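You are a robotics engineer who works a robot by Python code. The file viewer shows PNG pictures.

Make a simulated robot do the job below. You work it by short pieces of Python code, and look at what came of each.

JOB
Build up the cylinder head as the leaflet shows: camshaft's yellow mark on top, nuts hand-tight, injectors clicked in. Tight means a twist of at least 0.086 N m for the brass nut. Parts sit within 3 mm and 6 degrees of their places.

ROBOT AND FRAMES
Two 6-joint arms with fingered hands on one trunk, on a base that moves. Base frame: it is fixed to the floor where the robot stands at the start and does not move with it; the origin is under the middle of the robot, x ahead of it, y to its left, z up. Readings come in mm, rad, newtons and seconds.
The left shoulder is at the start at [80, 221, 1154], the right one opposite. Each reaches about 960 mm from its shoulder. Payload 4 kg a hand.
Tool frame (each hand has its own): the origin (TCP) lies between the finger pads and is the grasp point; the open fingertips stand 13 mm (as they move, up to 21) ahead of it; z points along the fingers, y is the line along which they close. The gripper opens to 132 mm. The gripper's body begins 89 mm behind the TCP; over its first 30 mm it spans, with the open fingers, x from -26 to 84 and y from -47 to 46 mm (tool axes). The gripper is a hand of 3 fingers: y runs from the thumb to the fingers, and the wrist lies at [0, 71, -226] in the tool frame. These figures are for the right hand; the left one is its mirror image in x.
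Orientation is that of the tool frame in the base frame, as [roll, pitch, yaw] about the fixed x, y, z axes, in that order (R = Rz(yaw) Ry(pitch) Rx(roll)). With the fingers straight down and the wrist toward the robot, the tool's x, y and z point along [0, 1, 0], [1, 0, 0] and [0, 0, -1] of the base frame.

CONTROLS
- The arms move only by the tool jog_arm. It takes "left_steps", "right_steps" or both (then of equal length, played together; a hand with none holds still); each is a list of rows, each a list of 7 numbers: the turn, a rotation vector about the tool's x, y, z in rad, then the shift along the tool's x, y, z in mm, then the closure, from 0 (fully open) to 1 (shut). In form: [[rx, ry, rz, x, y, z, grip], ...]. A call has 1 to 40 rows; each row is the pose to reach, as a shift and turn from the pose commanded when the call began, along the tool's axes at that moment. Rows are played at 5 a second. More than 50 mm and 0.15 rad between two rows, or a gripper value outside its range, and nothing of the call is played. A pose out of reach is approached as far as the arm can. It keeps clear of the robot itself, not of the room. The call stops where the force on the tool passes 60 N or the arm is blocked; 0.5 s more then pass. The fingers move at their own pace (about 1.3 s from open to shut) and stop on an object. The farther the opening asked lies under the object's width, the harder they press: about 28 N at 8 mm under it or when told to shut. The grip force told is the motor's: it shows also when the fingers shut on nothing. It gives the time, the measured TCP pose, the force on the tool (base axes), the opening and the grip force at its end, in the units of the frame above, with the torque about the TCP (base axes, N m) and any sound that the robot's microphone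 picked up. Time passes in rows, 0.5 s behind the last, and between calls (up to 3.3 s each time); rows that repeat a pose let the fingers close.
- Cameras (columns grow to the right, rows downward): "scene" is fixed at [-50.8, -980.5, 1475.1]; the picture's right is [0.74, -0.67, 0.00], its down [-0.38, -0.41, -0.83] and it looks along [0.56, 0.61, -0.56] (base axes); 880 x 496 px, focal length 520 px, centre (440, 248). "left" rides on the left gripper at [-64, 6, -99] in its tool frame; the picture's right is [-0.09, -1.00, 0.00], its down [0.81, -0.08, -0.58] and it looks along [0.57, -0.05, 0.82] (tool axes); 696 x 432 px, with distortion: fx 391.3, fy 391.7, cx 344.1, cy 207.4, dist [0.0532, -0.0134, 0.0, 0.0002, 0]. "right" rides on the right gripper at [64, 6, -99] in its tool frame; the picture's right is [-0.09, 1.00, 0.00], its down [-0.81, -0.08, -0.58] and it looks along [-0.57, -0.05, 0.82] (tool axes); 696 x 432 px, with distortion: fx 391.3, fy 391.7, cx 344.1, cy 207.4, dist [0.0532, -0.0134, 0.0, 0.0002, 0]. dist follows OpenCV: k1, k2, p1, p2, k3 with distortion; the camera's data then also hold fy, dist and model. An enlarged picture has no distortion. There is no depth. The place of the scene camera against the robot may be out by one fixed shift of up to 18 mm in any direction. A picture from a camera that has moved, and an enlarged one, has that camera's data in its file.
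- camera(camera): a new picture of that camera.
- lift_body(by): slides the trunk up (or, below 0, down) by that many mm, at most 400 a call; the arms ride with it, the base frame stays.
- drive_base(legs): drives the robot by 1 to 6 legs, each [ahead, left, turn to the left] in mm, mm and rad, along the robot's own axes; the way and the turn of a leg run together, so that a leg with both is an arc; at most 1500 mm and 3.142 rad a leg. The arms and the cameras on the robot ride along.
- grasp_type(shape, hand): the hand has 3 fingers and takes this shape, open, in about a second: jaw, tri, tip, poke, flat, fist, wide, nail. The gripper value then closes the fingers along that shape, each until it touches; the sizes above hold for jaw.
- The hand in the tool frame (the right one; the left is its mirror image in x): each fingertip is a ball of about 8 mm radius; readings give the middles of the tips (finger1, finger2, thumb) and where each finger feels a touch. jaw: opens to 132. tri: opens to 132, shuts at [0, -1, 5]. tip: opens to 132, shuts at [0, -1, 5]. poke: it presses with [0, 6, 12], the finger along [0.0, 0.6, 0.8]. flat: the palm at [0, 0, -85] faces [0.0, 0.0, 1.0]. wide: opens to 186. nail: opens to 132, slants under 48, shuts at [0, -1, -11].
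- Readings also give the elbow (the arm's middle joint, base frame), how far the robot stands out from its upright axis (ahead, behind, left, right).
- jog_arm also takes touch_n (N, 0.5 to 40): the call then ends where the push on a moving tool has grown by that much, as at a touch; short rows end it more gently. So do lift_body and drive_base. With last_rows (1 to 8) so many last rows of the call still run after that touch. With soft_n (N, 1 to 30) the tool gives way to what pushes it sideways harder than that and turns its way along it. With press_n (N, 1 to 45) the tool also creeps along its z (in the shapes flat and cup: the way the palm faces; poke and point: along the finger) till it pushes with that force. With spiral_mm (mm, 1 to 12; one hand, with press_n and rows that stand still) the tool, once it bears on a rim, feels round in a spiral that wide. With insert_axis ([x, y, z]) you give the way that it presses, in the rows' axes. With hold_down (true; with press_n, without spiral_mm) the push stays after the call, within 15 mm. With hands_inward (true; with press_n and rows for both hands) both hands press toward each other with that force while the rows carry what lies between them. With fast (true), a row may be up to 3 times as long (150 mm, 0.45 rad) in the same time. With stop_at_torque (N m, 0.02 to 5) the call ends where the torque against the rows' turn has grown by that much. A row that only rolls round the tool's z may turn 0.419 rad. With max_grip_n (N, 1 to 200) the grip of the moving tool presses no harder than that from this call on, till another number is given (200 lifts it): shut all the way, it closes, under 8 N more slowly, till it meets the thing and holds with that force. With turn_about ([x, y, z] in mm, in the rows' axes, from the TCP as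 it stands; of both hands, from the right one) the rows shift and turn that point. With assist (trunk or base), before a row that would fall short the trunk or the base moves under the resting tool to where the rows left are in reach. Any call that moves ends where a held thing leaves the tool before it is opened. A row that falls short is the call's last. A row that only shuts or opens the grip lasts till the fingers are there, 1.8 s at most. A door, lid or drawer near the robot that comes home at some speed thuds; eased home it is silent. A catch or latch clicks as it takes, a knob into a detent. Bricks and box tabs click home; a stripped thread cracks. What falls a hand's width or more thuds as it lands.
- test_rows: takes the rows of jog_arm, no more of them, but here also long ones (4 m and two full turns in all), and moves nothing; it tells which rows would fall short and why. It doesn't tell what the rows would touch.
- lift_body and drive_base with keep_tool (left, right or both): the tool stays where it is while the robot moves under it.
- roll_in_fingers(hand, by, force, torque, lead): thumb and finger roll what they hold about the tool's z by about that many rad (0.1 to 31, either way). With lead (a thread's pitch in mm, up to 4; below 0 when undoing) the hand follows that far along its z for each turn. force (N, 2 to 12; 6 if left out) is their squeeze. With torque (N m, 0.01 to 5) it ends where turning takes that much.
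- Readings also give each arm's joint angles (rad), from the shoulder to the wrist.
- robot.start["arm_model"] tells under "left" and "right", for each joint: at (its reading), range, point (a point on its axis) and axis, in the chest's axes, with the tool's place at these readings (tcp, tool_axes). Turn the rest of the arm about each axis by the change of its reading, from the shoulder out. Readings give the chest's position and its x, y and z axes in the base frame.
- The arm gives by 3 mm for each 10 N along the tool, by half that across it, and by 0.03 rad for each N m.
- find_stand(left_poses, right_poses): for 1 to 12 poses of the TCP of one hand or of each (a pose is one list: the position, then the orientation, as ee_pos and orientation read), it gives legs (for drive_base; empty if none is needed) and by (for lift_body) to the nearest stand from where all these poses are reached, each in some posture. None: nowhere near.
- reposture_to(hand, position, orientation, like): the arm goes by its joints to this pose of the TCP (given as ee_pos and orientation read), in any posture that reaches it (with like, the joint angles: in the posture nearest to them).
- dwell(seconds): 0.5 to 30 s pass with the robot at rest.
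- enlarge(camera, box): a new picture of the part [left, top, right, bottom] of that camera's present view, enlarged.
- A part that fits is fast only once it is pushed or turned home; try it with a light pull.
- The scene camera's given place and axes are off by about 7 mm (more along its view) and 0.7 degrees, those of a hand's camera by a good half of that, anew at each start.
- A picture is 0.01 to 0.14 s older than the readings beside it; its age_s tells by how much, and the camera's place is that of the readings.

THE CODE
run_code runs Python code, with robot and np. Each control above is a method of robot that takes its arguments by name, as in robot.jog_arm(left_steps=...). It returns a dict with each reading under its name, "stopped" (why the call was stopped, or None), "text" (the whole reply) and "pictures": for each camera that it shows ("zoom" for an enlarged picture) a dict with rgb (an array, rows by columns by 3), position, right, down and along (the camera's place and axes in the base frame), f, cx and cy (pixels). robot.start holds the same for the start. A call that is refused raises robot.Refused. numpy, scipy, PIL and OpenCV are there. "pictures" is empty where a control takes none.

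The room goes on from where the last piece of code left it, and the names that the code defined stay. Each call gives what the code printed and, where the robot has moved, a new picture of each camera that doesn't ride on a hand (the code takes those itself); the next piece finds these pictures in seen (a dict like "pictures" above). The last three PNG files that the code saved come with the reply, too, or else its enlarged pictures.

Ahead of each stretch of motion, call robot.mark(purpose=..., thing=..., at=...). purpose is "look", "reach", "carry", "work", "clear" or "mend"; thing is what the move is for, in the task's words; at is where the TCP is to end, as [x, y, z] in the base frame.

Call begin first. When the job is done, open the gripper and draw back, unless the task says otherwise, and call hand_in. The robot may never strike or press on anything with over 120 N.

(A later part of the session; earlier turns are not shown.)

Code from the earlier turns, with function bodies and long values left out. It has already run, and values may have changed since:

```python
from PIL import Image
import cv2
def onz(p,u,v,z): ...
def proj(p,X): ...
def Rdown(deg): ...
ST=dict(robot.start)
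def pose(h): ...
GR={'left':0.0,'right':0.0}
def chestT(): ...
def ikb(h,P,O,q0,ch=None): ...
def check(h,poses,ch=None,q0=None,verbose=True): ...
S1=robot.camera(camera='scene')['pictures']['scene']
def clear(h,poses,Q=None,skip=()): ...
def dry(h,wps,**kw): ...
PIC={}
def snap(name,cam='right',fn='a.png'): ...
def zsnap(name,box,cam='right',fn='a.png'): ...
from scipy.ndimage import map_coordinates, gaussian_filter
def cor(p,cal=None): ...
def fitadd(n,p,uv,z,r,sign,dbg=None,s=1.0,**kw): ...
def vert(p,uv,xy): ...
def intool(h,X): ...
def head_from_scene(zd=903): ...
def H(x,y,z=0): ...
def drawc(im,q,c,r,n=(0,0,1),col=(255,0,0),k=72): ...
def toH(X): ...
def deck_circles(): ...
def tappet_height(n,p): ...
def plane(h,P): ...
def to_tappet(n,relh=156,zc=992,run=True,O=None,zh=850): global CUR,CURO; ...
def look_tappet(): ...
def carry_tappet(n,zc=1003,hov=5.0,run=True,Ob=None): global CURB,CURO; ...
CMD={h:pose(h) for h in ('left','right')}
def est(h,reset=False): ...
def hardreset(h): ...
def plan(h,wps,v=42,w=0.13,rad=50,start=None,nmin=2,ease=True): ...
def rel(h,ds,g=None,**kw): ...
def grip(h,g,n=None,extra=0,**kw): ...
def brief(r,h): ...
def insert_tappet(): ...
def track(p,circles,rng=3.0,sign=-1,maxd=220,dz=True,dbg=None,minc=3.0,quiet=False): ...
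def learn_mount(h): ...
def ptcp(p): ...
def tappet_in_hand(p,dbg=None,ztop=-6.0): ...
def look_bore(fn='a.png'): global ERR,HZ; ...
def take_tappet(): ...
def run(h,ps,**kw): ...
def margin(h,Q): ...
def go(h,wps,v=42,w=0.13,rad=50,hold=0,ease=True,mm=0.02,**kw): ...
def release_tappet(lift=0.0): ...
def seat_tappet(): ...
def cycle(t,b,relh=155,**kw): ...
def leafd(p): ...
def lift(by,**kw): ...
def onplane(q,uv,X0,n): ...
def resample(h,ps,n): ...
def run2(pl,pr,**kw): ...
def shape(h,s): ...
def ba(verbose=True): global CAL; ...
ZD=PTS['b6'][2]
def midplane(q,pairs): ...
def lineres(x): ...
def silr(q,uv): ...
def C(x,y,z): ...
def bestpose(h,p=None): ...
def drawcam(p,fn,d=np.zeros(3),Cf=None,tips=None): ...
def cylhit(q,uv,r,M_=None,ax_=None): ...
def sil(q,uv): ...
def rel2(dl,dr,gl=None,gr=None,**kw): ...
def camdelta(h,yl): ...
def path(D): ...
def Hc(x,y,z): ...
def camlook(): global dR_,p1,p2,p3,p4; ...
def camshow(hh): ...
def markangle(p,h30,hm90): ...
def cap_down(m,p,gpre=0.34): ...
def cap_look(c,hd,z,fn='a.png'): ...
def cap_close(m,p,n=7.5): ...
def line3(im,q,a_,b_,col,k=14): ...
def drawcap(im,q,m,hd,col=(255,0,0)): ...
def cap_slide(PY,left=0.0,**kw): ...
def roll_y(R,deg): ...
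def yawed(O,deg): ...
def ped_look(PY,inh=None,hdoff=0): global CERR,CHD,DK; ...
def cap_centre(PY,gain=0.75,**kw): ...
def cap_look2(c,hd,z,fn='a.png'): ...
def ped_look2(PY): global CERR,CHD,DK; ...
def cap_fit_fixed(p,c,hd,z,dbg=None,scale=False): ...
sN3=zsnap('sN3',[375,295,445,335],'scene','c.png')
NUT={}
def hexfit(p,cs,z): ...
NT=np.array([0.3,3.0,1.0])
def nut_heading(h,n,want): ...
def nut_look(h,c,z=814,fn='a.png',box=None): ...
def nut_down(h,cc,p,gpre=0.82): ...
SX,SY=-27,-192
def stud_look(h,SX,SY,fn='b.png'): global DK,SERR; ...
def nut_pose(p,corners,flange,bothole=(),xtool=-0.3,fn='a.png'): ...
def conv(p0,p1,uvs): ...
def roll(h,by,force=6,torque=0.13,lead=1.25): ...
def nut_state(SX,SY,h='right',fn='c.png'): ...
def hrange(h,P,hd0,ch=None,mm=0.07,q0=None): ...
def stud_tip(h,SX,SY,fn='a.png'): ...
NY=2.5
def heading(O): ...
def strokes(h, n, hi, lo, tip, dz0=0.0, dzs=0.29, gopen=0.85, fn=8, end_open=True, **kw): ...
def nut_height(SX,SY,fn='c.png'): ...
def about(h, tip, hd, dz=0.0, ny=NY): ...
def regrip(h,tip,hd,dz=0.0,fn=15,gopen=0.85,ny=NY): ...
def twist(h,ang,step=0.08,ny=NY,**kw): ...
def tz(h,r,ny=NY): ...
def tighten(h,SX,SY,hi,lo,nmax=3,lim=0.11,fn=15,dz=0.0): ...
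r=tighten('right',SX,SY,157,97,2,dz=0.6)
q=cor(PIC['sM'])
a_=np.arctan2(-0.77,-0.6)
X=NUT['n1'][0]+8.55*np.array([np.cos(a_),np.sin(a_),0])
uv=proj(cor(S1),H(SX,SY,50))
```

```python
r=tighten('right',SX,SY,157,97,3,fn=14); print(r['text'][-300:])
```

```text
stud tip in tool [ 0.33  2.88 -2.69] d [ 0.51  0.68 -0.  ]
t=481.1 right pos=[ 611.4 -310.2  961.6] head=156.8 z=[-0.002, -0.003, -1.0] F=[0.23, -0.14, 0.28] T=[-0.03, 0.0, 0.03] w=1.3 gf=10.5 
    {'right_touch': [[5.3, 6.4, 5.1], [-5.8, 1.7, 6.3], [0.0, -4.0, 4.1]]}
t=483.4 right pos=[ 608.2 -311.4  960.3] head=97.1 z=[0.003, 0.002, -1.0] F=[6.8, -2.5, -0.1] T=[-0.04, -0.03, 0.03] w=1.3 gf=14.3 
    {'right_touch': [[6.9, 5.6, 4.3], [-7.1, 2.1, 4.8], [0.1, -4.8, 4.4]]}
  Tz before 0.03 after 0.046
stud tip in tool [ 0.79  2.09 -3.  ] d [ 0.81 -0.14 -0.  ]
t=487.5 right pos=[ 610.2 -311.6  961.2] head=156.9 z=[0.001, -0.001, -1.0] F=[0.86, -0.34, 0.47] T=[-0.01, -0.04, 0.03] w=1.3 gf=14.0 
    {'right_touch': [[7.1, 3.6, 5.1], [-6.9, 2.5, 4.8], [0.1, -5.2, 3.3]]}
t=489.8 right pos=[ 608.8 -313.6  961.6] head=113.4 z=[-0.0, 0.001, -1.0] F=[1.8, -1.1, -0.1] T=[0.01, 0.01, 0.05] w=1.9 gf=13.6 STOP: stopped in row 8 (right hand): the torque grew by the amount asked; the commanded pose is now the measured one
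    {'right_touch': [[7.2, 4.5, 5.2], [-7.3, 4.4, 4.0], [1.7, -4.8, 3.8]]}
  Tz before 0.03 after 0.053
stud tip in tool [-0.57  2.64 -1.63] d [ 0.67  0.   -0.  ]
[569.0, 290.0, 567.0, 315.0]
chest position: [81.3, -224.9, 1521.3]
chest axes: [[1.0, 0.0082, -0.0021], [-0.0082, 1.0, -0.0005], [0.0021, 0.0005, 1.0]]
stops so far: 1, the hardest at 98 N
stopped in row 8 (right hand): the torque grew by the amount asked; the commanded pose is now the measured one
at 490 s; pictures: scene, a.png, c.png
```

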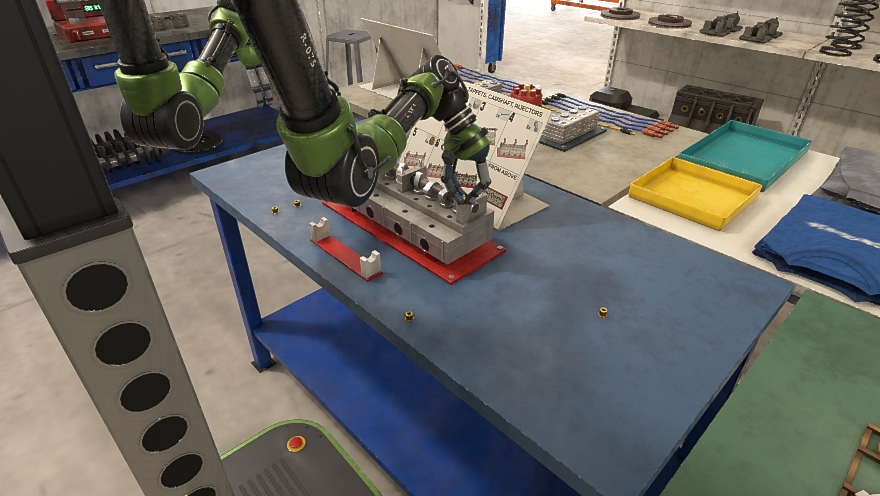

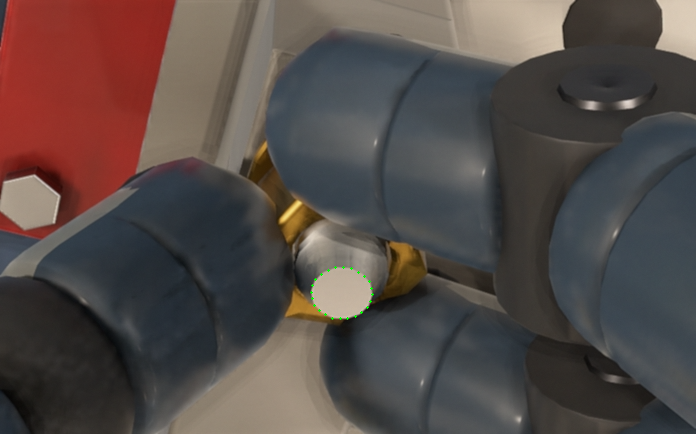

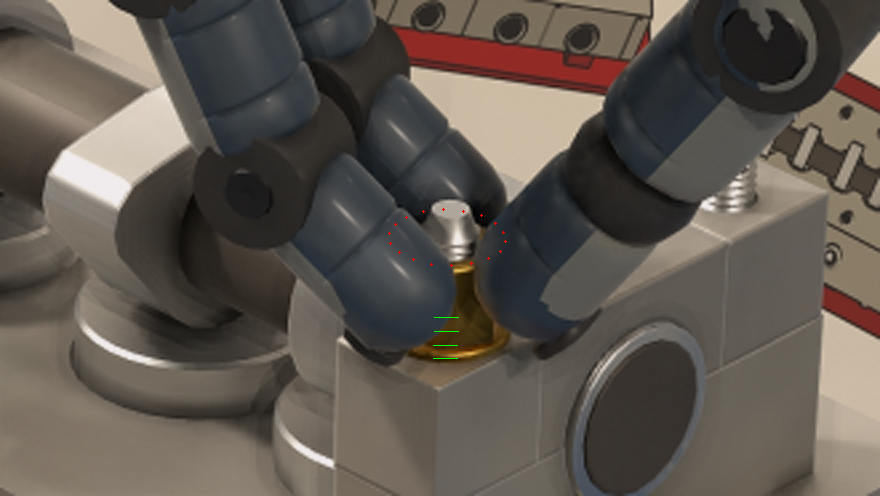

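```python
print(pose('right'), GR, CMD.keys())
```

```text
(array([ 608.8, -313.6,  961.6]), array([[-0.92, -0.4 , -0.  ],
       [-0.4 ,  0.92,  0.  ],
       [-0.  ,  0.  , -1.  ]])) {'left': 0.75, 'right': 1.0} dict_keys(['left', 'right'])
at 490 s; pictures: none, as the robot has not moved
```

```python
nut_state(-27,-192)
snap('s','scene','b.png')
print(ST['right_ft_force'],ST['right_ft_torque'],ST['right_grip_width'],ST['right_grip_force'])
```

```text
[1.8, -1.1, -0.1] [0.01, 0.01, 0.05] 1.9 13.6
at 490 s; pictures: c.png, a.png, b.png
```

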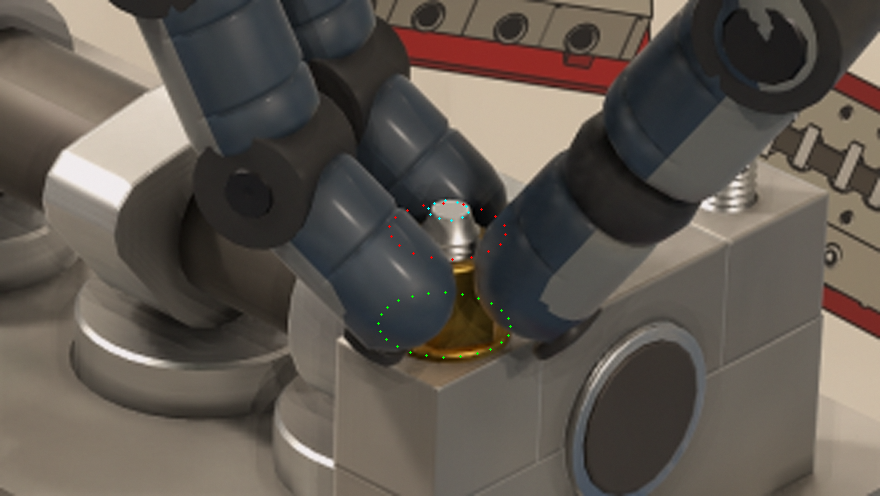

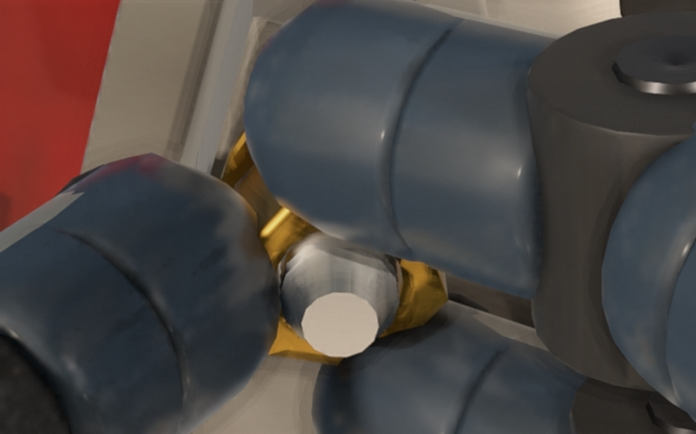

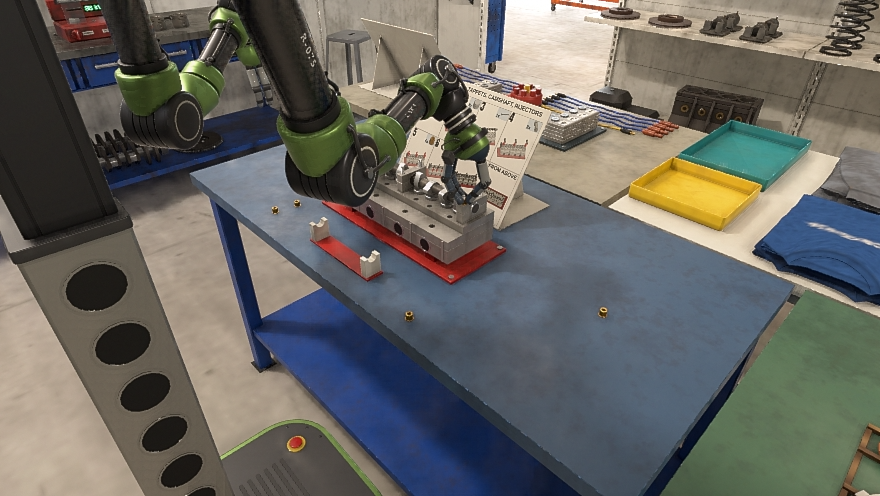

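```python
robot.mark(purpose='work',thing='brass nut',at=pose('right')[0].tolist())
r=twist('right',0.28,step=0.04,stop_at_torque=0.08,max_grip_n=16); print('Tz',tz('right',r)); print(r['text'][:1500])
zsnap('n3z',[285,115,415,210],'right','a.png')
```

```text
t=492.4 right pos=[ 610.5 -316.5  960.1] head=97.8 z=[-0.005, 0.001, -1.0] F=[1.5, -8.3, 0.3] T=[0.0, 0.01, 0.06] w=0.0 gf=16.4 
    {'right_touch': [[6.8, 2.3, 4.8], None, [0.3, -1.7, 2.7]]}
Tz 0.06091081268846108
clock: 492.4
left_ee_pos: [469.9, 277.9, 1053.1]
left_orientation: [-3.043, -0.097, -0.265]
left_ft_force: [0.4, -0.7, -0.3]
left_ft_torque: [-0.01, -0.01, -0.01]
left_grip_width: 32.0
left_grip_force: 0.0
left_shape: jaw
left_fingertips: [[-12.1, 24.1, 4.7], [12.7, 24.4, 5.9], [-0.4, -25.2, 3.9]]
left_joint angles: [0.639, -0.068, 0.0, 2.119, -0.401, -1.351, -2.498]
left_elbow: [167.3, 5.3, 1148.0]
right_ee_pos: [610.5, -316.5, 960.1]
right_orientation: [3.14, -0.005, -3.006]
right_ft_force: [1.5, -8.3, 0.3]
right_ft_torque: [0.0, 0.01, 0.06]
right_grip_width: 0.0
right_grip_force: 16.4
right_shape: tip
right_fingertips: [[11.8, -1.7, 0.1], [-12.0, -0.3, 1.5], [0.6, -8.1, 2.7]]
right_touch: [[6.8, 2.3, 4.8], -, [0.3, -1.7, 2.7]]
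right_joint angles: [-0.422, 0.276, 0.0, 1.45, -0.703, -1.881, -1.445]
right_elbow: [284.8, -388.8, 1170.9]
right joints allow a turn about the tool's z of: [0.175, -1.571]
trunk travel left (down, up): [-775.0, 65.0]
robot x, y, heading: [78.2, -226.5, 0.01]
stands out: [575.0, 290.0, 566.0, 317.0]
chest position: [80.7, -228.3, 1522.4]
chest axes: [[1.0, 0.0076, -0.0022], [-0.0076, 1.0, 0.0008], [0.0022, -0.0008, 1.0]]
stops so far: 1, the hardest at 98 N
at 492 s; pictures: scene, a.png
```

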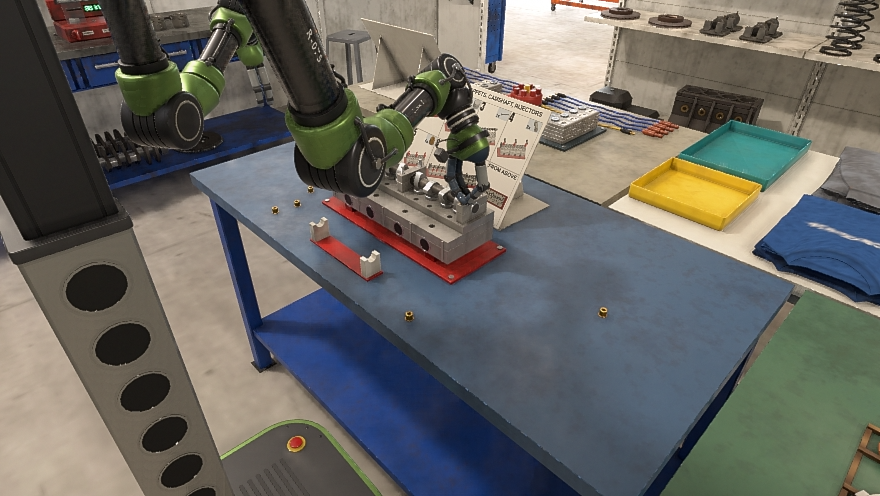

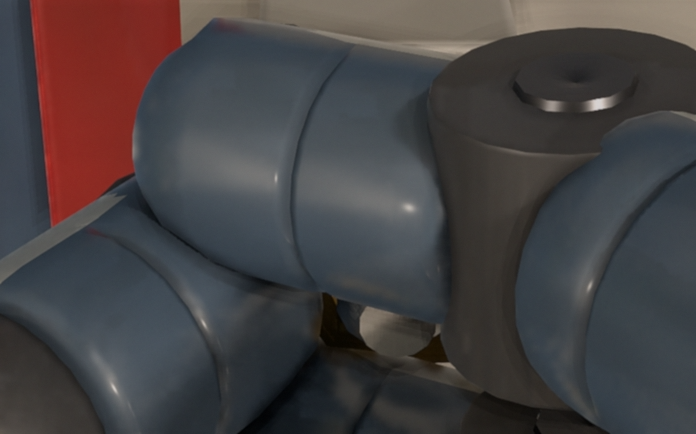

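```python
robot.mark(purpose='mend',thing='brass nut',at=(pose('right')[0]+[0,0,2]).tolist())
r=rel('right',[[0,0.5,1.5],[-0.5,1,2]],[0.84,0.84]); print(ST['right_fingertips'])
tip=stud_tip('right',-27,-192,'b.png'); nut_state(-27,-192)
```

```text
t=493.5 right pos=[ 607.8 -310.2  963.8] head=97.9 z=[-0.002, 0.0, -1.0] F=[0.2, -0.3, -0.1] T=[0.0, 0.01, -0.01] w=22.1 gf=0.2 
[[11.5, 21.1, 6.3], [-11.9, 21.4, 5.6], [0.4, -19.6, 4.2]]
stud tip in tool [-0.98  0.58  0.84] d [ 0.81  0.73 -0.  ]
at 494 s; pictures: scene, b.png, c.png, a.png
```

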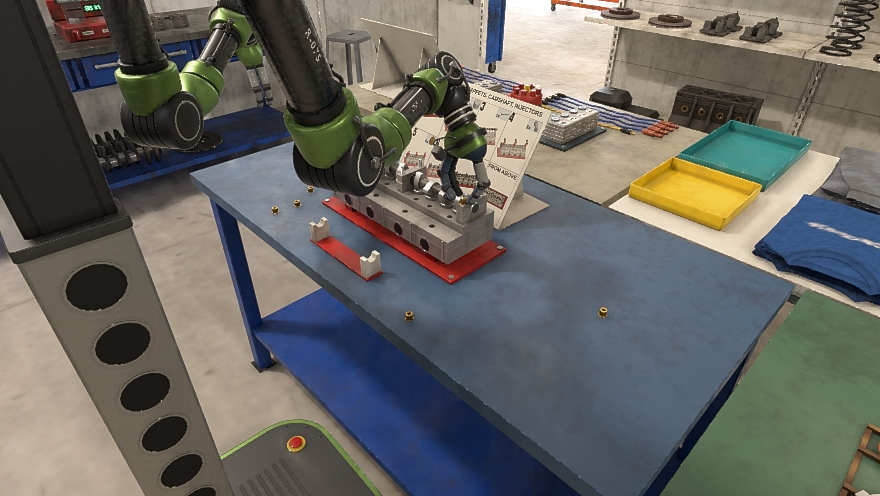

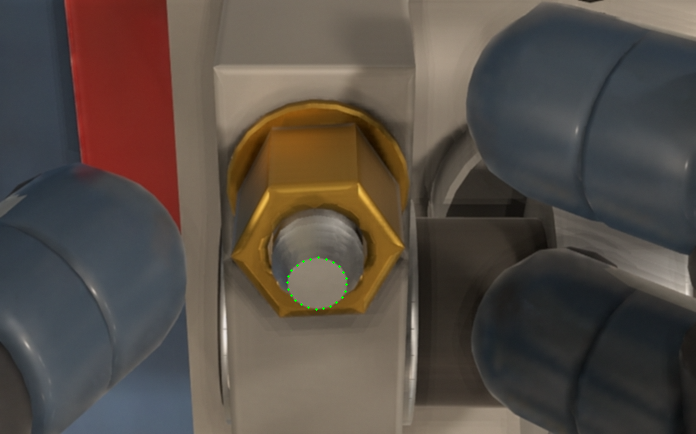

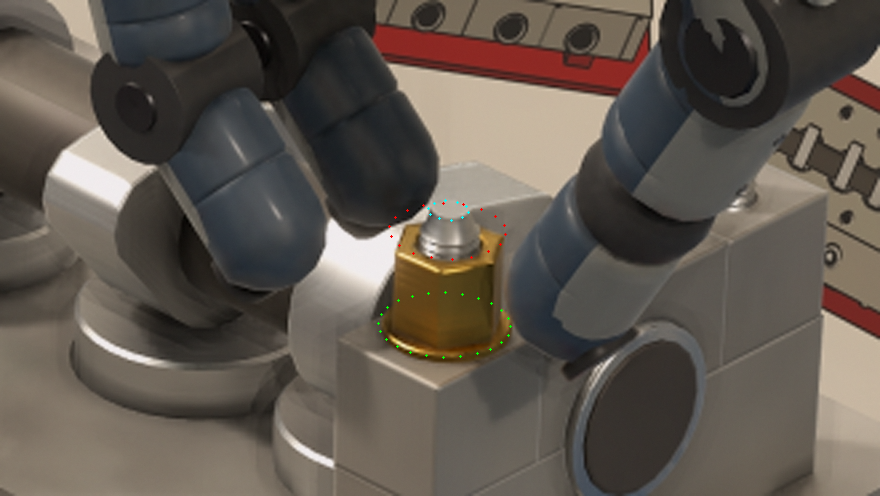

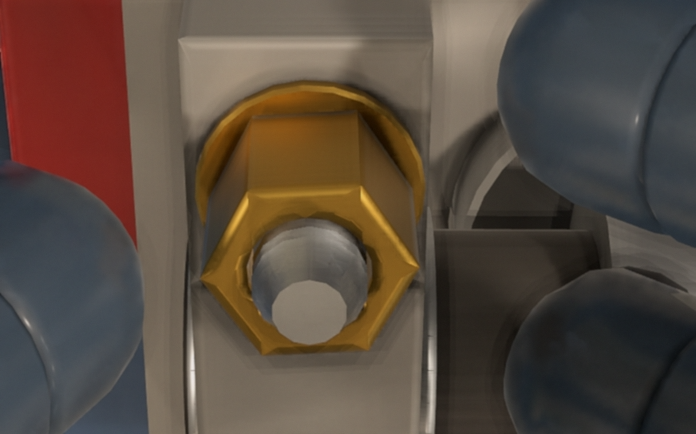

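```python
def hex_angle(h,SX,SY,ztop,fn='a.png',box=[285,115,415,215]):
    p=zsnap('hx',box,h,None); q=cor(p); rgb=p['rgb'].astype(float); yel=gaussian_filter(rgb[...,0]-rgb[...,2],1.0); lum=gaussian_filter(rgb[...,0]+rgb[...,1],0.8)
    d=track(p,[(H(SX,SY,61),2.55)],rng=3,sign=1,dz=False,quiet=True,minc=2); d=np.zeros(3) if d is None else d
    c=H(SX,SY,ztop)+d; best=[]
    def samp(im,X):
        uv=np.array([proj(q,x) for x in X]); return map_coordinates(im,[uv[:,1],uv[:,0]],order=1,mode='nearest')
    J=lambda a,r,t,dz: c+[0,0,dz]+r*np.array([np.cos(a),np.sin(a),0])+t*np.array([-np.sin(a),np.cos(a),0])
    for dz in np.arange(-1.5,1.6,0.5):
      for a0 in np.arange(0,60,2.):
        A=np.radians(a0+60*np.arange(6)); T=(-3,-1.5,0,1.5,3)
        vi=samp(lum,[J(a,6.15,t,dz) for a in A for t in T]); vo=samp(lum,[J(a,6.9,t,dz) for a in A for t in T]); yi=samp(yel,[J(a,6.15,t,dz) for a in A for t in T]); yo=samp(yel,[J(a,6.9,t,dz) for a in A for t in T])
        best.append((np.mean(np.clip(yi-yo,-10,45)),a0,dz))
    v,a0,dz=max(best); im=p['rgb'].copy()
    pts=np.array([proj(q,J(np.radians(a0+30+60*k),7.5,0,dz)) for k in range(6)]); cv2.polylines(im,[np.round(pts).astype(np.int32)],True,(0,255,0),1)
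    if fn: Image.fromarray(im).save(fn)
    P,O=ptcp(p); t=O.T@(H(SX,SY,61)+d-P); print('flat normal',a0,'top z',ztop+dz,'score',round(v,1),'tip',t); return a0,ztop+dz,t
a0,zt,tip=hex_angle('right',-27,-192,56.5)
```

```text
flat normal 6.0 top z 55.5 score 42.1 tip [-0.97  0.59  0.84]
at 494 s; pictures: a.png
```

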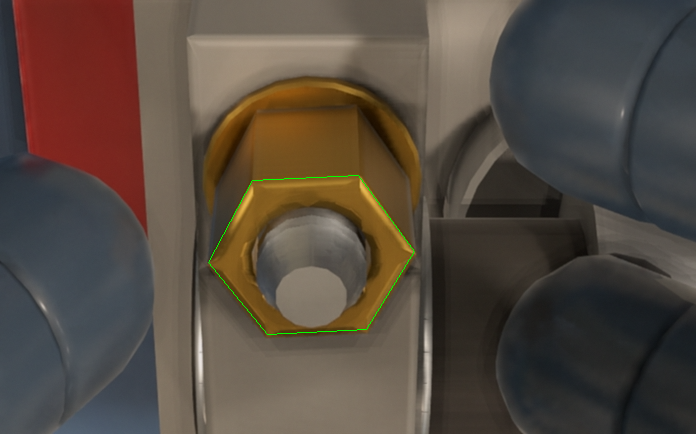

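```python
h='right'; robot.mark(purpose='work',thing='brass nut',at=H(-27,-192,57.5).tolist())
r=regrip(h,tip*[0.8,1,0],130,dz=(ZD+57.5)-CMD[h][0][2],fn=11,ny=3.5); t0=tz(h,r,3.5); print('Tz0',t0,ST['right_fingertips'])
zsnap('n3z',[285,115,415,215],h,'b.png')
r=twist(h,0.40,step=0.05,ny=3.5,stop_at_torque=0.12); print('Tz',tz(h,r,3.5),ST['right_fingertips'])
zsnap('n3z',[285,115,415,215],h,'a.png'); nut_state(-27,-192,None)
```

```text
t=495.7 right pos=[ 611.8 -313.3  959.6] head=129.9 z=[0.005, -0.003, -1.0] F=[-0.04, 0.18, 0.32] T=[0.03, 0.06, -0.01] w=3.0 gf=7.5 
    {'right_touch': [[7.3, 8.7, 11.1], [-6.1, 5.3, 10.5], [0.3, -3.4, 2.9]]}
Tz0 -0.009703182687754608 [[11.6, 11.6, 6.0], [-11.9, 7.2, 5.0], [-0.1, -9.7, 3.0]]
t=497.4 right pos=[ 611.7 -313.3  960.3] head=118.5 z=[-0.001, 0.0, -1.0] F=[-1.3, -0.3, 1.1] T=[0.06, 0.13, 0.12] w=1.9 gf=10.7 STOP: stopped in row 5 (right hand): the torque grew by the amount asked; the commanded pose is now the measured one
    {'right_touch': [[6.8, 8.2, 11.7], [-7.7, 4.7, 9.9], [1.7, -3.5, 3.2]]}
Tz 0.11550058253496605 [[12.2, 10.3, 5.1], [-11.4, 8.0, 5.0], [-0.1, -9.7, 3.0]]
at 497 s; pictures: scene, b.png, a.png, c.png
```

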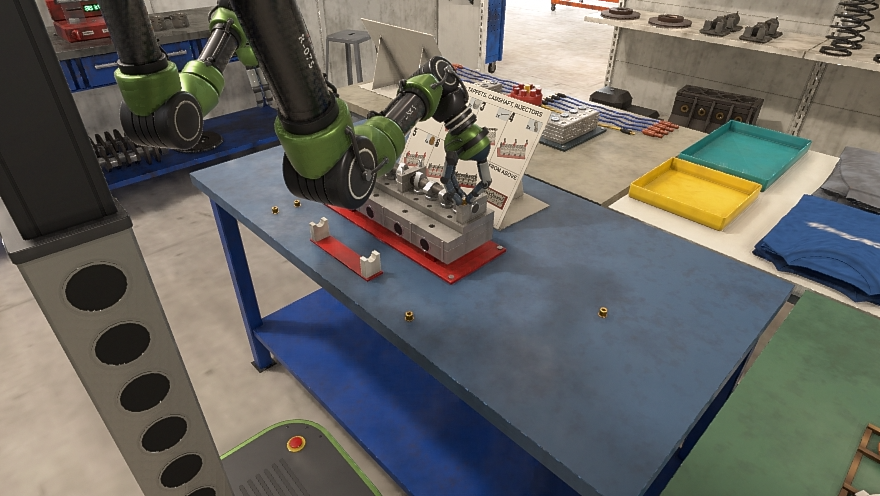

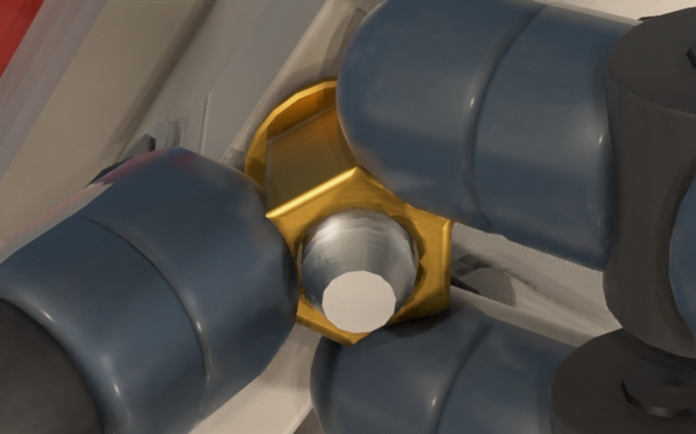

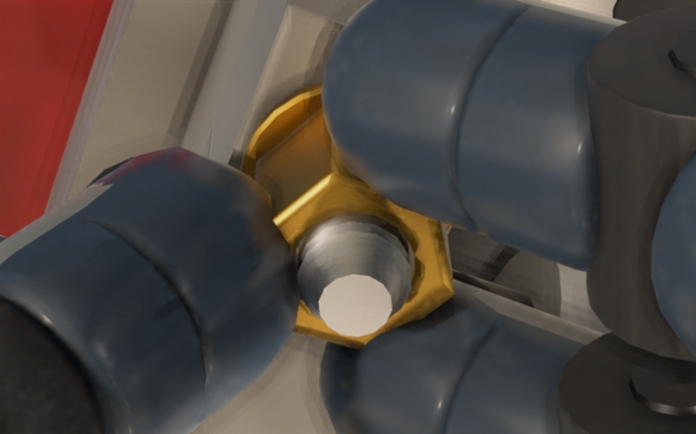

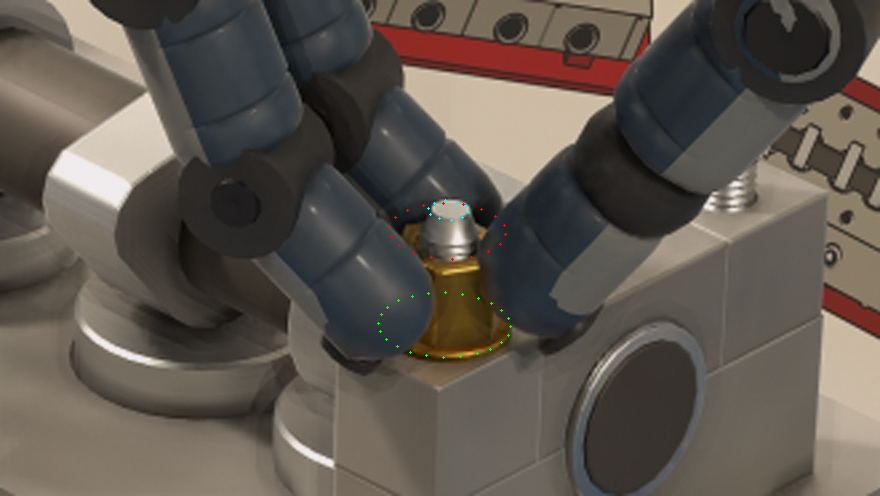

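```python
c,A=chestT(); print(c)
for dzz in (0,30,60):
    ch=(c+[0,0,dzz],A)
    for n in ('n1','n2'):
        P=NUT[n][0]+[0,0,1]; hd=plane('right',P)+120
        q,e=ikb('right',P,Rdown(hd),np.array(ST['right_joint angles']),ch); print(dzz,n,round(e,2),q.round(2),hrange('right',P,hd,ch),NUT[n][1])
    for n in ('n4','n5','n6'):
        P=NUT[n][0]+[0,0,1]; hd=plane('left',P)-120
        q,e=ikb('left',P,Rdown(hd),np.array(ST['left_joint angles']),ch); print(dzz,n,round(e,2),q.round(2),hrange('left',P,hd,ch),NUT[n][1])
    for s in ((27,-192),(-27,0)):
        for z in (58,100):
            P=H(*s,z); hd=plane('right',P)+120; q,e=ikb('right',P,Rdown(hd),np.array(ST['right_joint angles']),ch); print(dzz,s,z,round(e,2),q.round(2),hrange('right',P,hd,ch))
```

```text
[  81.7 -223.8 1521.9]
0 n1 0.0 [-0.52 -0.38  0.    1.71 -0.72 -1.23 -1.6 ] [np.float64(186.18601053620097), np.float64(62.18601053620097)] 21.43002438091156
0 n2 0.0 [ 0.22  0.58  0.    0.52 -0.81 -0.96 -1.54] [np.float64(153.28980982823623), np.float64(97.28980982823624)] 48.360526914303065
0 n4 0.0 [ 0.33  0.05  0.    1.3  -0.71 -1.17 -1.71] [np.float64(200.63230628184812), np.float64(-143.36769371815188)] 16.23834309737623
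0 n5 0.0 [ 0.34 -0.28  0.    1.63 -0.72 -1.22 -1.65] [np.float64(-14.217883591891223), np.float64(-138.21788359189122)] 49.96888762268372
0 n6 0.0 [ 0.27 -0.16  0.    1.53 -0.71 -1.21 -1.69] [np.float64(-16.808474621857755), np.float64(-144.80847462185775)] 26.030573837061528
0 (27, -192) 58 0.0 [-0.39  0.29  0.    1.42 -0.64 -1.44 -1.97] [np.float64(183.34268098063575), np.float64(83.34268098063575)]
0 (27, -192) 100 0.0 [-0.39  0.3   0.    1.53 -0.63 -1.53 -2.04] [np.float64(183.34268098063575), np.float64(95.34268098063575)]
0 (-27, 0) 58 0.0 [-0.75  0.37  0.    1.31 -0.64 -1.4  -1.96] [np.float64(204.66257449234416), np.float64(96.66257449234416)]
0 (-27, 0) 100 0.0 [-0.75  0.38  0.    1.42 -0.63 -1.5  -2.03] [np.float64(204.66257449234416), np.float64(112.66257449234416)]
30 n1 0.0 [-0.52 -0.35  0.    1.59 -0.75 -1.17 -1.53] [np.float64(186.18601053620097), np.float64(42.18601053620097)] 21.43002438091156
30 n2 9.63 [ 0.22  0.69  0.    0.21 -0.94 -0.8  -1.34] [np.float64(101.28980982823624), np.float64(101.28980982823624)] 48.360526914303065
30 n4 0.0 [ 0.33  0.09  0.    1.17 -0.74 -1.1  -1.64] [np.float64(200.63230628184812), np.float64(-143.36769371815188)] 16.23834309737623
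30 n5 0.0 [ 0.34 -0.25  0.    1.51 -0.74 -1.16 -1.59] [np.float64(9.782116408108777), np.float64(-138.21788359189122)] 49.96888762268372
30 n6 0.0 [ 0.27 -0.13  0.    1.41 -0.73 -1.14 -1.62] [np.float64(23.191525378142245), np.float64(-144.80847462185775)] 26.030573837061528
30 (27, -192) 58 0.0 [-0.39  0.29  0.    1.33 -0.65 -1.37 -1.92] [np.float64(183.34268098063575), np.float64(71.34268098063575)]
30 (27, -192) 100 0.0 [-0.39  0.29  0.    1.46 -0.64 -1.46 -1.99] [np.float64(183.34268098063575), np.float64(87.34268098063575)]
30 (-27, 0) 58 0.0 [-0.75  0.38  0.    1.21 -0.65 -1.33 -1.9 ] [np.float64(204.66257449234416), np.float64(68.66257449234416)]
30 (-27, 0) 100 0.0 [-0.75  0.37  0.    1.34 -0.64 -1.43 -1.98] [np.float64(204.66257449234416), np.float64(100.66257449234416)]
60 n1 0.0 [-0.52 -0.31  0.    1.46 -0.77 -1.11 -1.47] [np.float64(190.18601053620097), np.float64(-161.81398946379903)] 21.43002438091156
60 n2 27.16 [ 0.23  0.65  0.    0.21 -0.99 -0.74 -1.26] [np.float64(101.28980982823624), np.float64(101.28980982823624)] 48.360526914303065
60 n4 0.0 [ 0.33  0.14  0.    1.01 -0.78 -1.02 -1.55] [np.float64(-15.367693718151884), np.float64(-143.36769371815188)] 16.23834309737623
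60 n5 0.0 [ 0.34 -0.21  0.    1.38 -0.77 -1.09 -1.52] [np.float64(205.78211640810878), np.float64(-138.21788359189122)] 49.96888762268372
60 n6 0.0 [ 0.27 -0.09  0.    1.27 -0.77 -1.07 -1.55] [np.float64(199.19152537814225), np.float64(-144.80847462185775)] 26.030573837061528
60 (27, -192) 58 0.0 [-0.39  0.3   0.    1.23 -0.66 -1.29 -1.86] [np.float64(183.34268098063575), np.float64(47.34268098063575)]
60 (27, -192) 100 0.0 [-0.39  0.29  0.    1.37 -0.65 -1.39 -1.94] [np.float64(183.34268098063575), np.float64(79.34268098063575)]
60 (-27, 0) 58 0.0 [-0.75  0.39  0.    1.11 -0.67 -1.26 -1.84] [np.float64(208.66257449234416), np.float64(84.66257449234416)]
60 (-27, 0) 100 0.0 [-0.75  0.37  0.    1.25 -0.65 -1.36 -1.92] [np.float64(204.66257449234416), np.float64(88.66257449234416)]
at 497 s; pictures: none, as the robot has not moved
```

```python
h='right'; P,O=CMD[h]; hd=nut_heading(h,'n2',110); On=Rdown(hd); c=NUT['n2'][0]; Pn=c-On@NT
wps=[(P,O,0.82),(P+[0,0,22],O,0.8),(P+[15,-70,22],O,0.78),(Pn+[-5,35,70],On,0.76),(Pn+[0,0,25],On,0.75)]
ps=[(P,O,0.82)]+plan(h,wps[1:],v=42,rad=25); e,Q=check(h,ps); print(clear(h,ps,Q)); print(hd,len(ps))
```

```text
right rows 12 ikerr 0.0 qmin [-0.43  0.19  0.79 -0.72 -1.7  -1.91] qmax [ 0.23  0.47  1.61 -0.65 -0.99 -1.73] low elbow [ 266. -417. 1161.]
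{'table': (27, 'fing', 11), 'head': (44, 'fing', 0), 'ped3': (-7, 'fing', 0), 'cam': (-6, 'fing', 0)}
108.36052691430307 12
at 497 s; pictures: none, as the robot has not moved
```

```python
robot.mark(purpose='reach',thing='brass nut',at=(Pn+[0,0,25]).tolist())
ps=[(P,O,0.82),(P+[0,0,4],O,0.82)]+plan(h,wps[1:],v=42,rad=25,start=(P+[0,0,4],O))
r=run(h,ps)
cc,p=nut_look(h,c); nut_state(-27,-192,None,'b.png')
```

```text
t=502.1 right pos=[ 688.1 -626.7  842.8] head=108.3 z=[0.001, -0.001, -1.0] F=[0.1, 0.2, -0.8] T=[0.01, -0.01, 0.05] w=32.7 gf=0.1 
nut [ 689.87 -623.19  814.  ] r 4.41 0.08 in tool [-2.14  2.43 30.37]
at 502 s; pictures: scene, a.png, b.png
```

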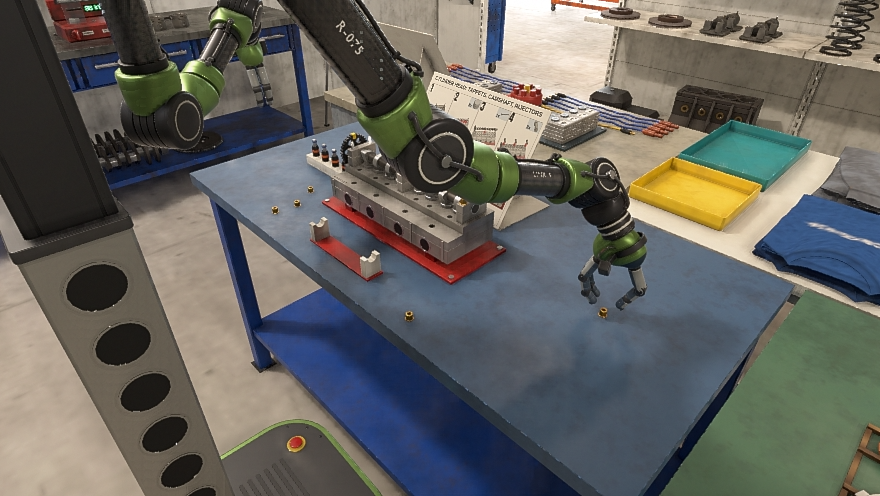

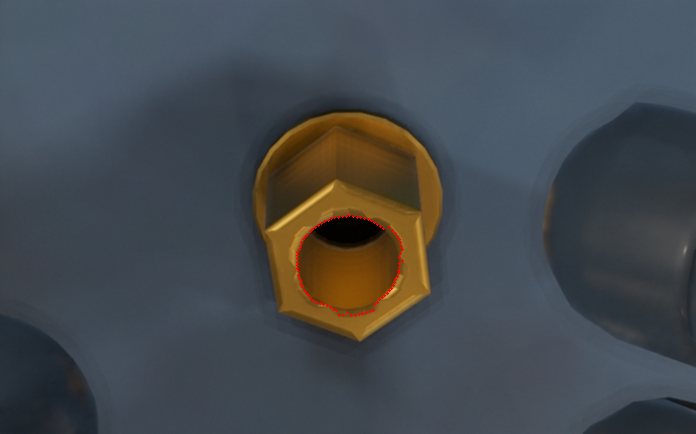

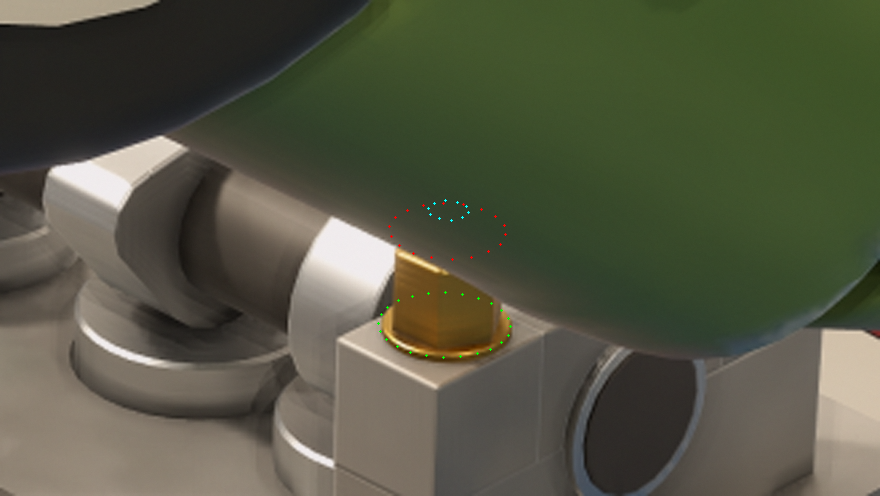

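```python
robot.mark(purpose='reach',thing='brass nut',at=(cc-On@NT).tolist())
nut_down(h,cc,p); cc,p=nut_look(h,cc)
uv=proj(cor(S1),cc); zsnap('s',[uv[0]-20,uv[1]-12,uv[0]+20,uv[1]+12],'scene','b.png')
```

```text
t=503.6 right pos=[ 691.3 -626.2  813.8] head=108.3 z=[0.004, -0.002, -1.0] F=[-1.5, 0.2, 5.2] T=[-0.01, 0.05, -0.01] w=23.8 gf=0.1 
    {'right_touch': [[12.9, 17.0, 14.7], [-10.4, 16.8, 13.3], [0.7, -20.8, 13.2]]}
nut [ 690.35 -623.52  814.  ] r 4.41 0.09 in tool [0.54 3.21 1.62]
at 504 s; pictures: scene, a.png, b.png
```

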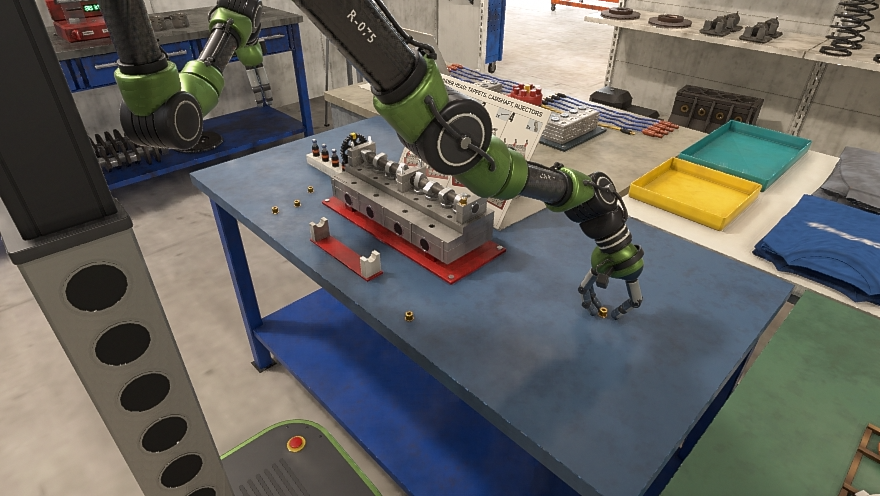

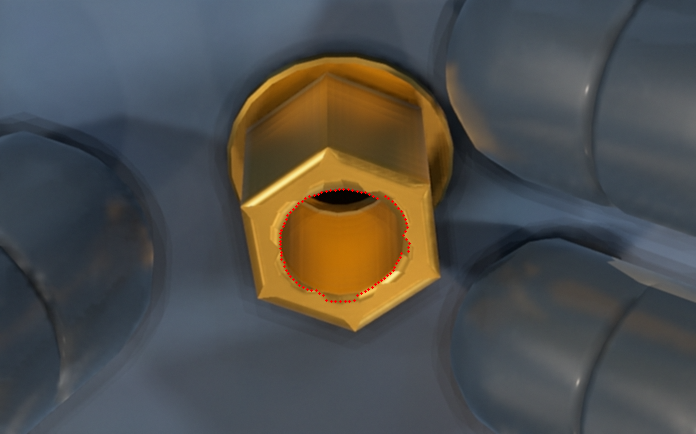

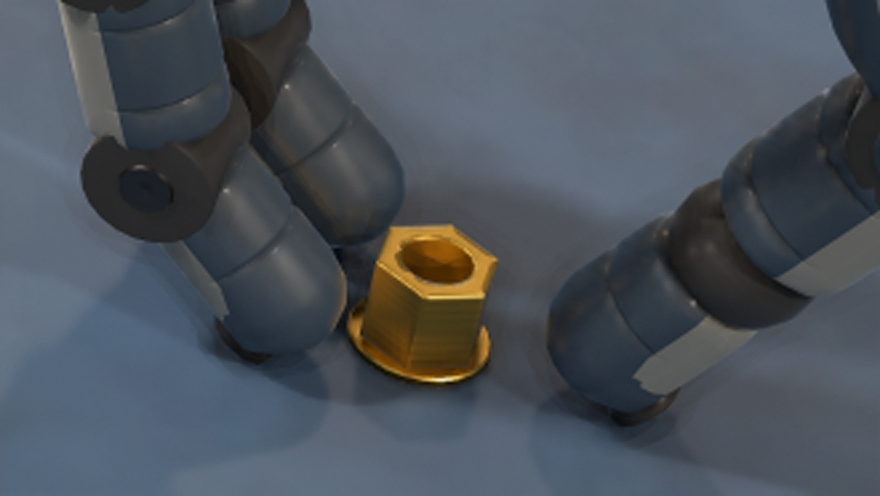

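```python
robot.mark(purpose='carry',thing='brass nut',at=H(27,-192,85).tolist())
r=rel(h,[[0,0,1.3],[0,0,1.3],[0,0,1.3]],[0.86,1,1],max_grip_n=5); print(ST['right_fingertips'])
zsnap('n',[285,115,415,215],h,'a.png')
zsnap('s',[uv[0]-20,uv[1]-12,uv[0]+20,uv[1]+12],'scene','b.png')
```

```text
t=504.8 right pos=[ 689.6 -624.9  812.8] head=108.3 z=[0.001, -0.001, -1.0] F=[0.04, 0.57, 1.04] T=[-0.04, 0.03, 0.0] w=15.2 gf=5.2 STOP: stopped in row 3 (right hand): the held thing left the tool; the commanded pose is now the measured one
[[11.8, 12.6, 4.3], [-11.7, 11.9, 4.0], [0.3, -13.5, 2.2]]
at 505 s; pictures: scene, a.png, b.png
```

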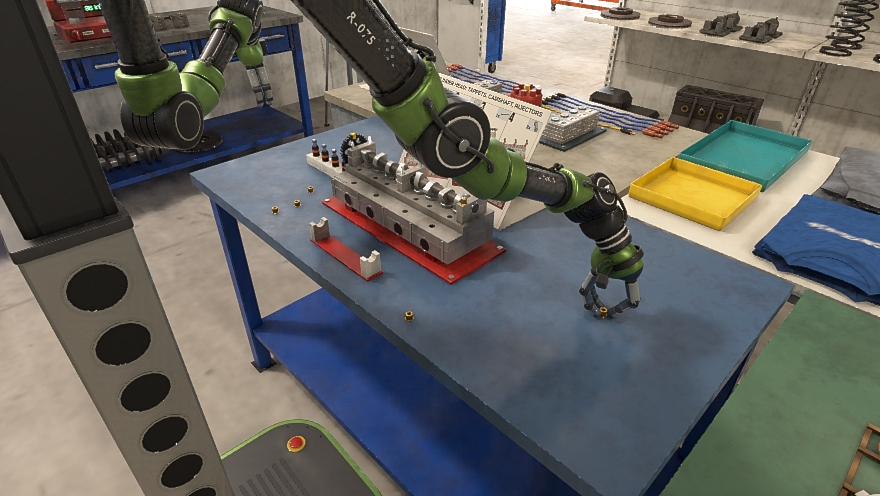

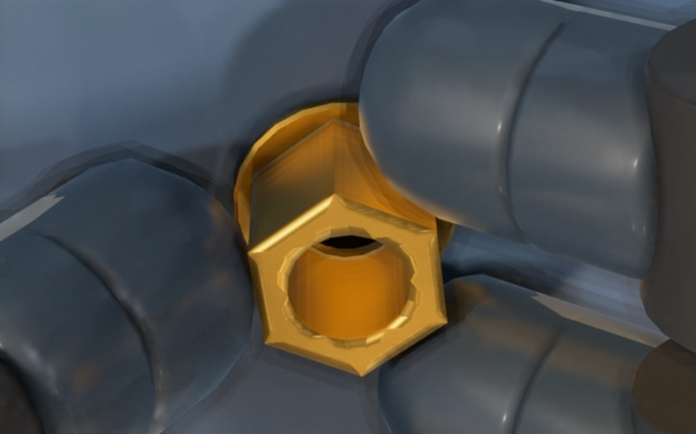

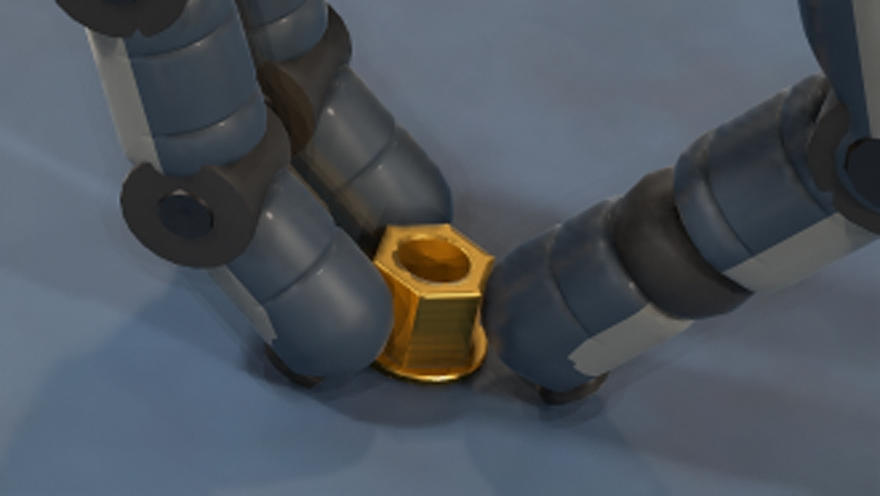

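```python
r=grip(h,1.0,5,extra=1)
p=zsnap('n',[285,115,415,215],h,'a.png')
zsnap('s',[uv[0]-20,uv[1]-12,uv[0]+20,uv[1]+12],'scene','b.png')
```

```text
t=506.0 right pos=[ 689.7 -624.9  813.1] head=108.3 z=[0.001, -0.001, -1.0] F=[0.16, 0.06, 0.61] T=[-0.02, 0.04, 0.0] w=9.3 gf=4.9 
    {'right_touch': [[6.7, 8.1, 7.0], [-6.0, 6.7, 5.0], [0.7, -2.3, 2.3]]}
[[11.6, 10.7, 4.4], [-12.7, 9.8, 4.2], [-0.3, -10.2, 2.8]]
at 506 s; pictures: scene, a.png, b.png
```

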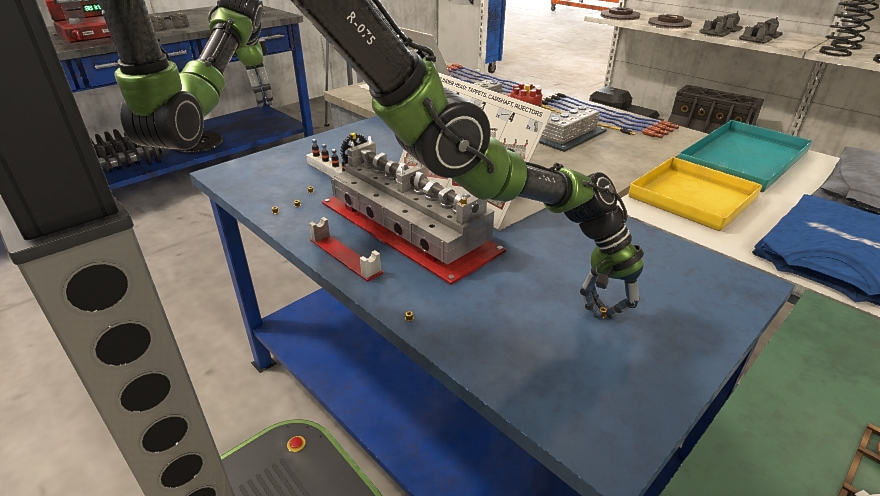

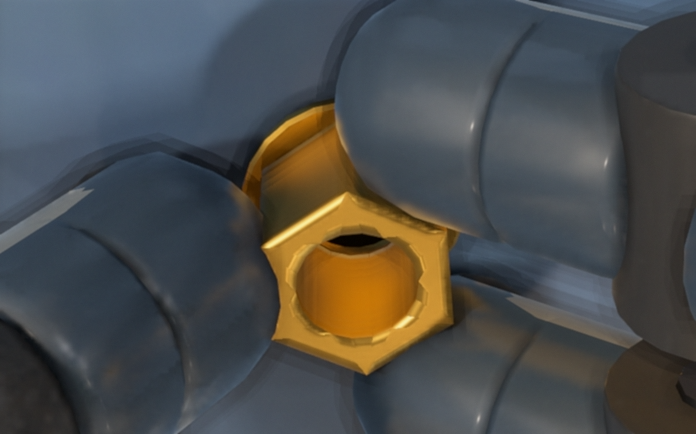

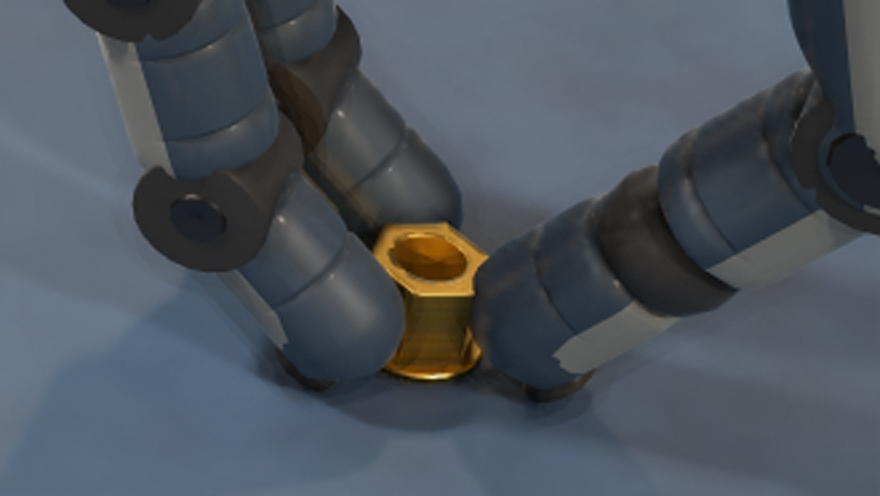

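```python
NTOP,NAX=nut_pose(p,[(263,248),(348,193),(447,230),(454,321),(367,375),(273,340)],[(246,180),(256,148),(280,121),(312,106),(456,240)],fn=None or 'c.png')
r=lift(60)
P,O=CMD[h]; Os=Rdown(176); Ps=H(27,-192,61+9)-Os@(NTOP-12.5*NAX)
wps=[(P+[-5,60,70],Rdown(122),1),(Ps+[3,-70,18],Rdown(166),1),(Ps+[0,0,12],Os,1),(Ps,Os,1)]
ps,Q=dry(h,wps,v=38,rad=25)
```

```text
top in tool [-0.21  4.02  0.33] bottom in tool [-0.63  3.97 14.33] axis [-0.03 -0.01  1.  ] tilt 1.8 res 1.1
t=507.4 left pos=[ 470.7  279.6 1111.2] head=255.3 z=[0.119, 0.069, -0.991] F=[-0.2, 0.4, -0.1] T=[0.0, -0.02, -0.01] w=32.0 gf=0.1 
    {'right_touch': [[5.3, 7.0, 4.2], [-5.1, 6.0, 5.2], [0.2, -3.4, 3.1]]}
t=507.4 right pos=[ 691.3 -627.8  873.6] head=108.3 z=[0.001, -0.001, -1.0] F=[0.7, 0.5, 0.0] T=[0.01, -0.01, 0.04] w=9.6 gf=4.5 
    {'right_touch': [[5.3, 7.0, 4.2], [-5.1, 6.0, 5.2], [0.2, -3.4, 3.1]]}
right rows 13 ikerr 0.0 qmin [-0.31  0.18  0.72 -0.75 -1.08 -2.69] qmax [ 0.21  0.49  1.52 -0.28 -0.93 -1.76] low elbow [ 263. -425. 1220.]
{'ped3': (6, 'fing', 12), 'cam': (20, 'fing', 12)}
at 507 s; pictures: scene, c.png
```

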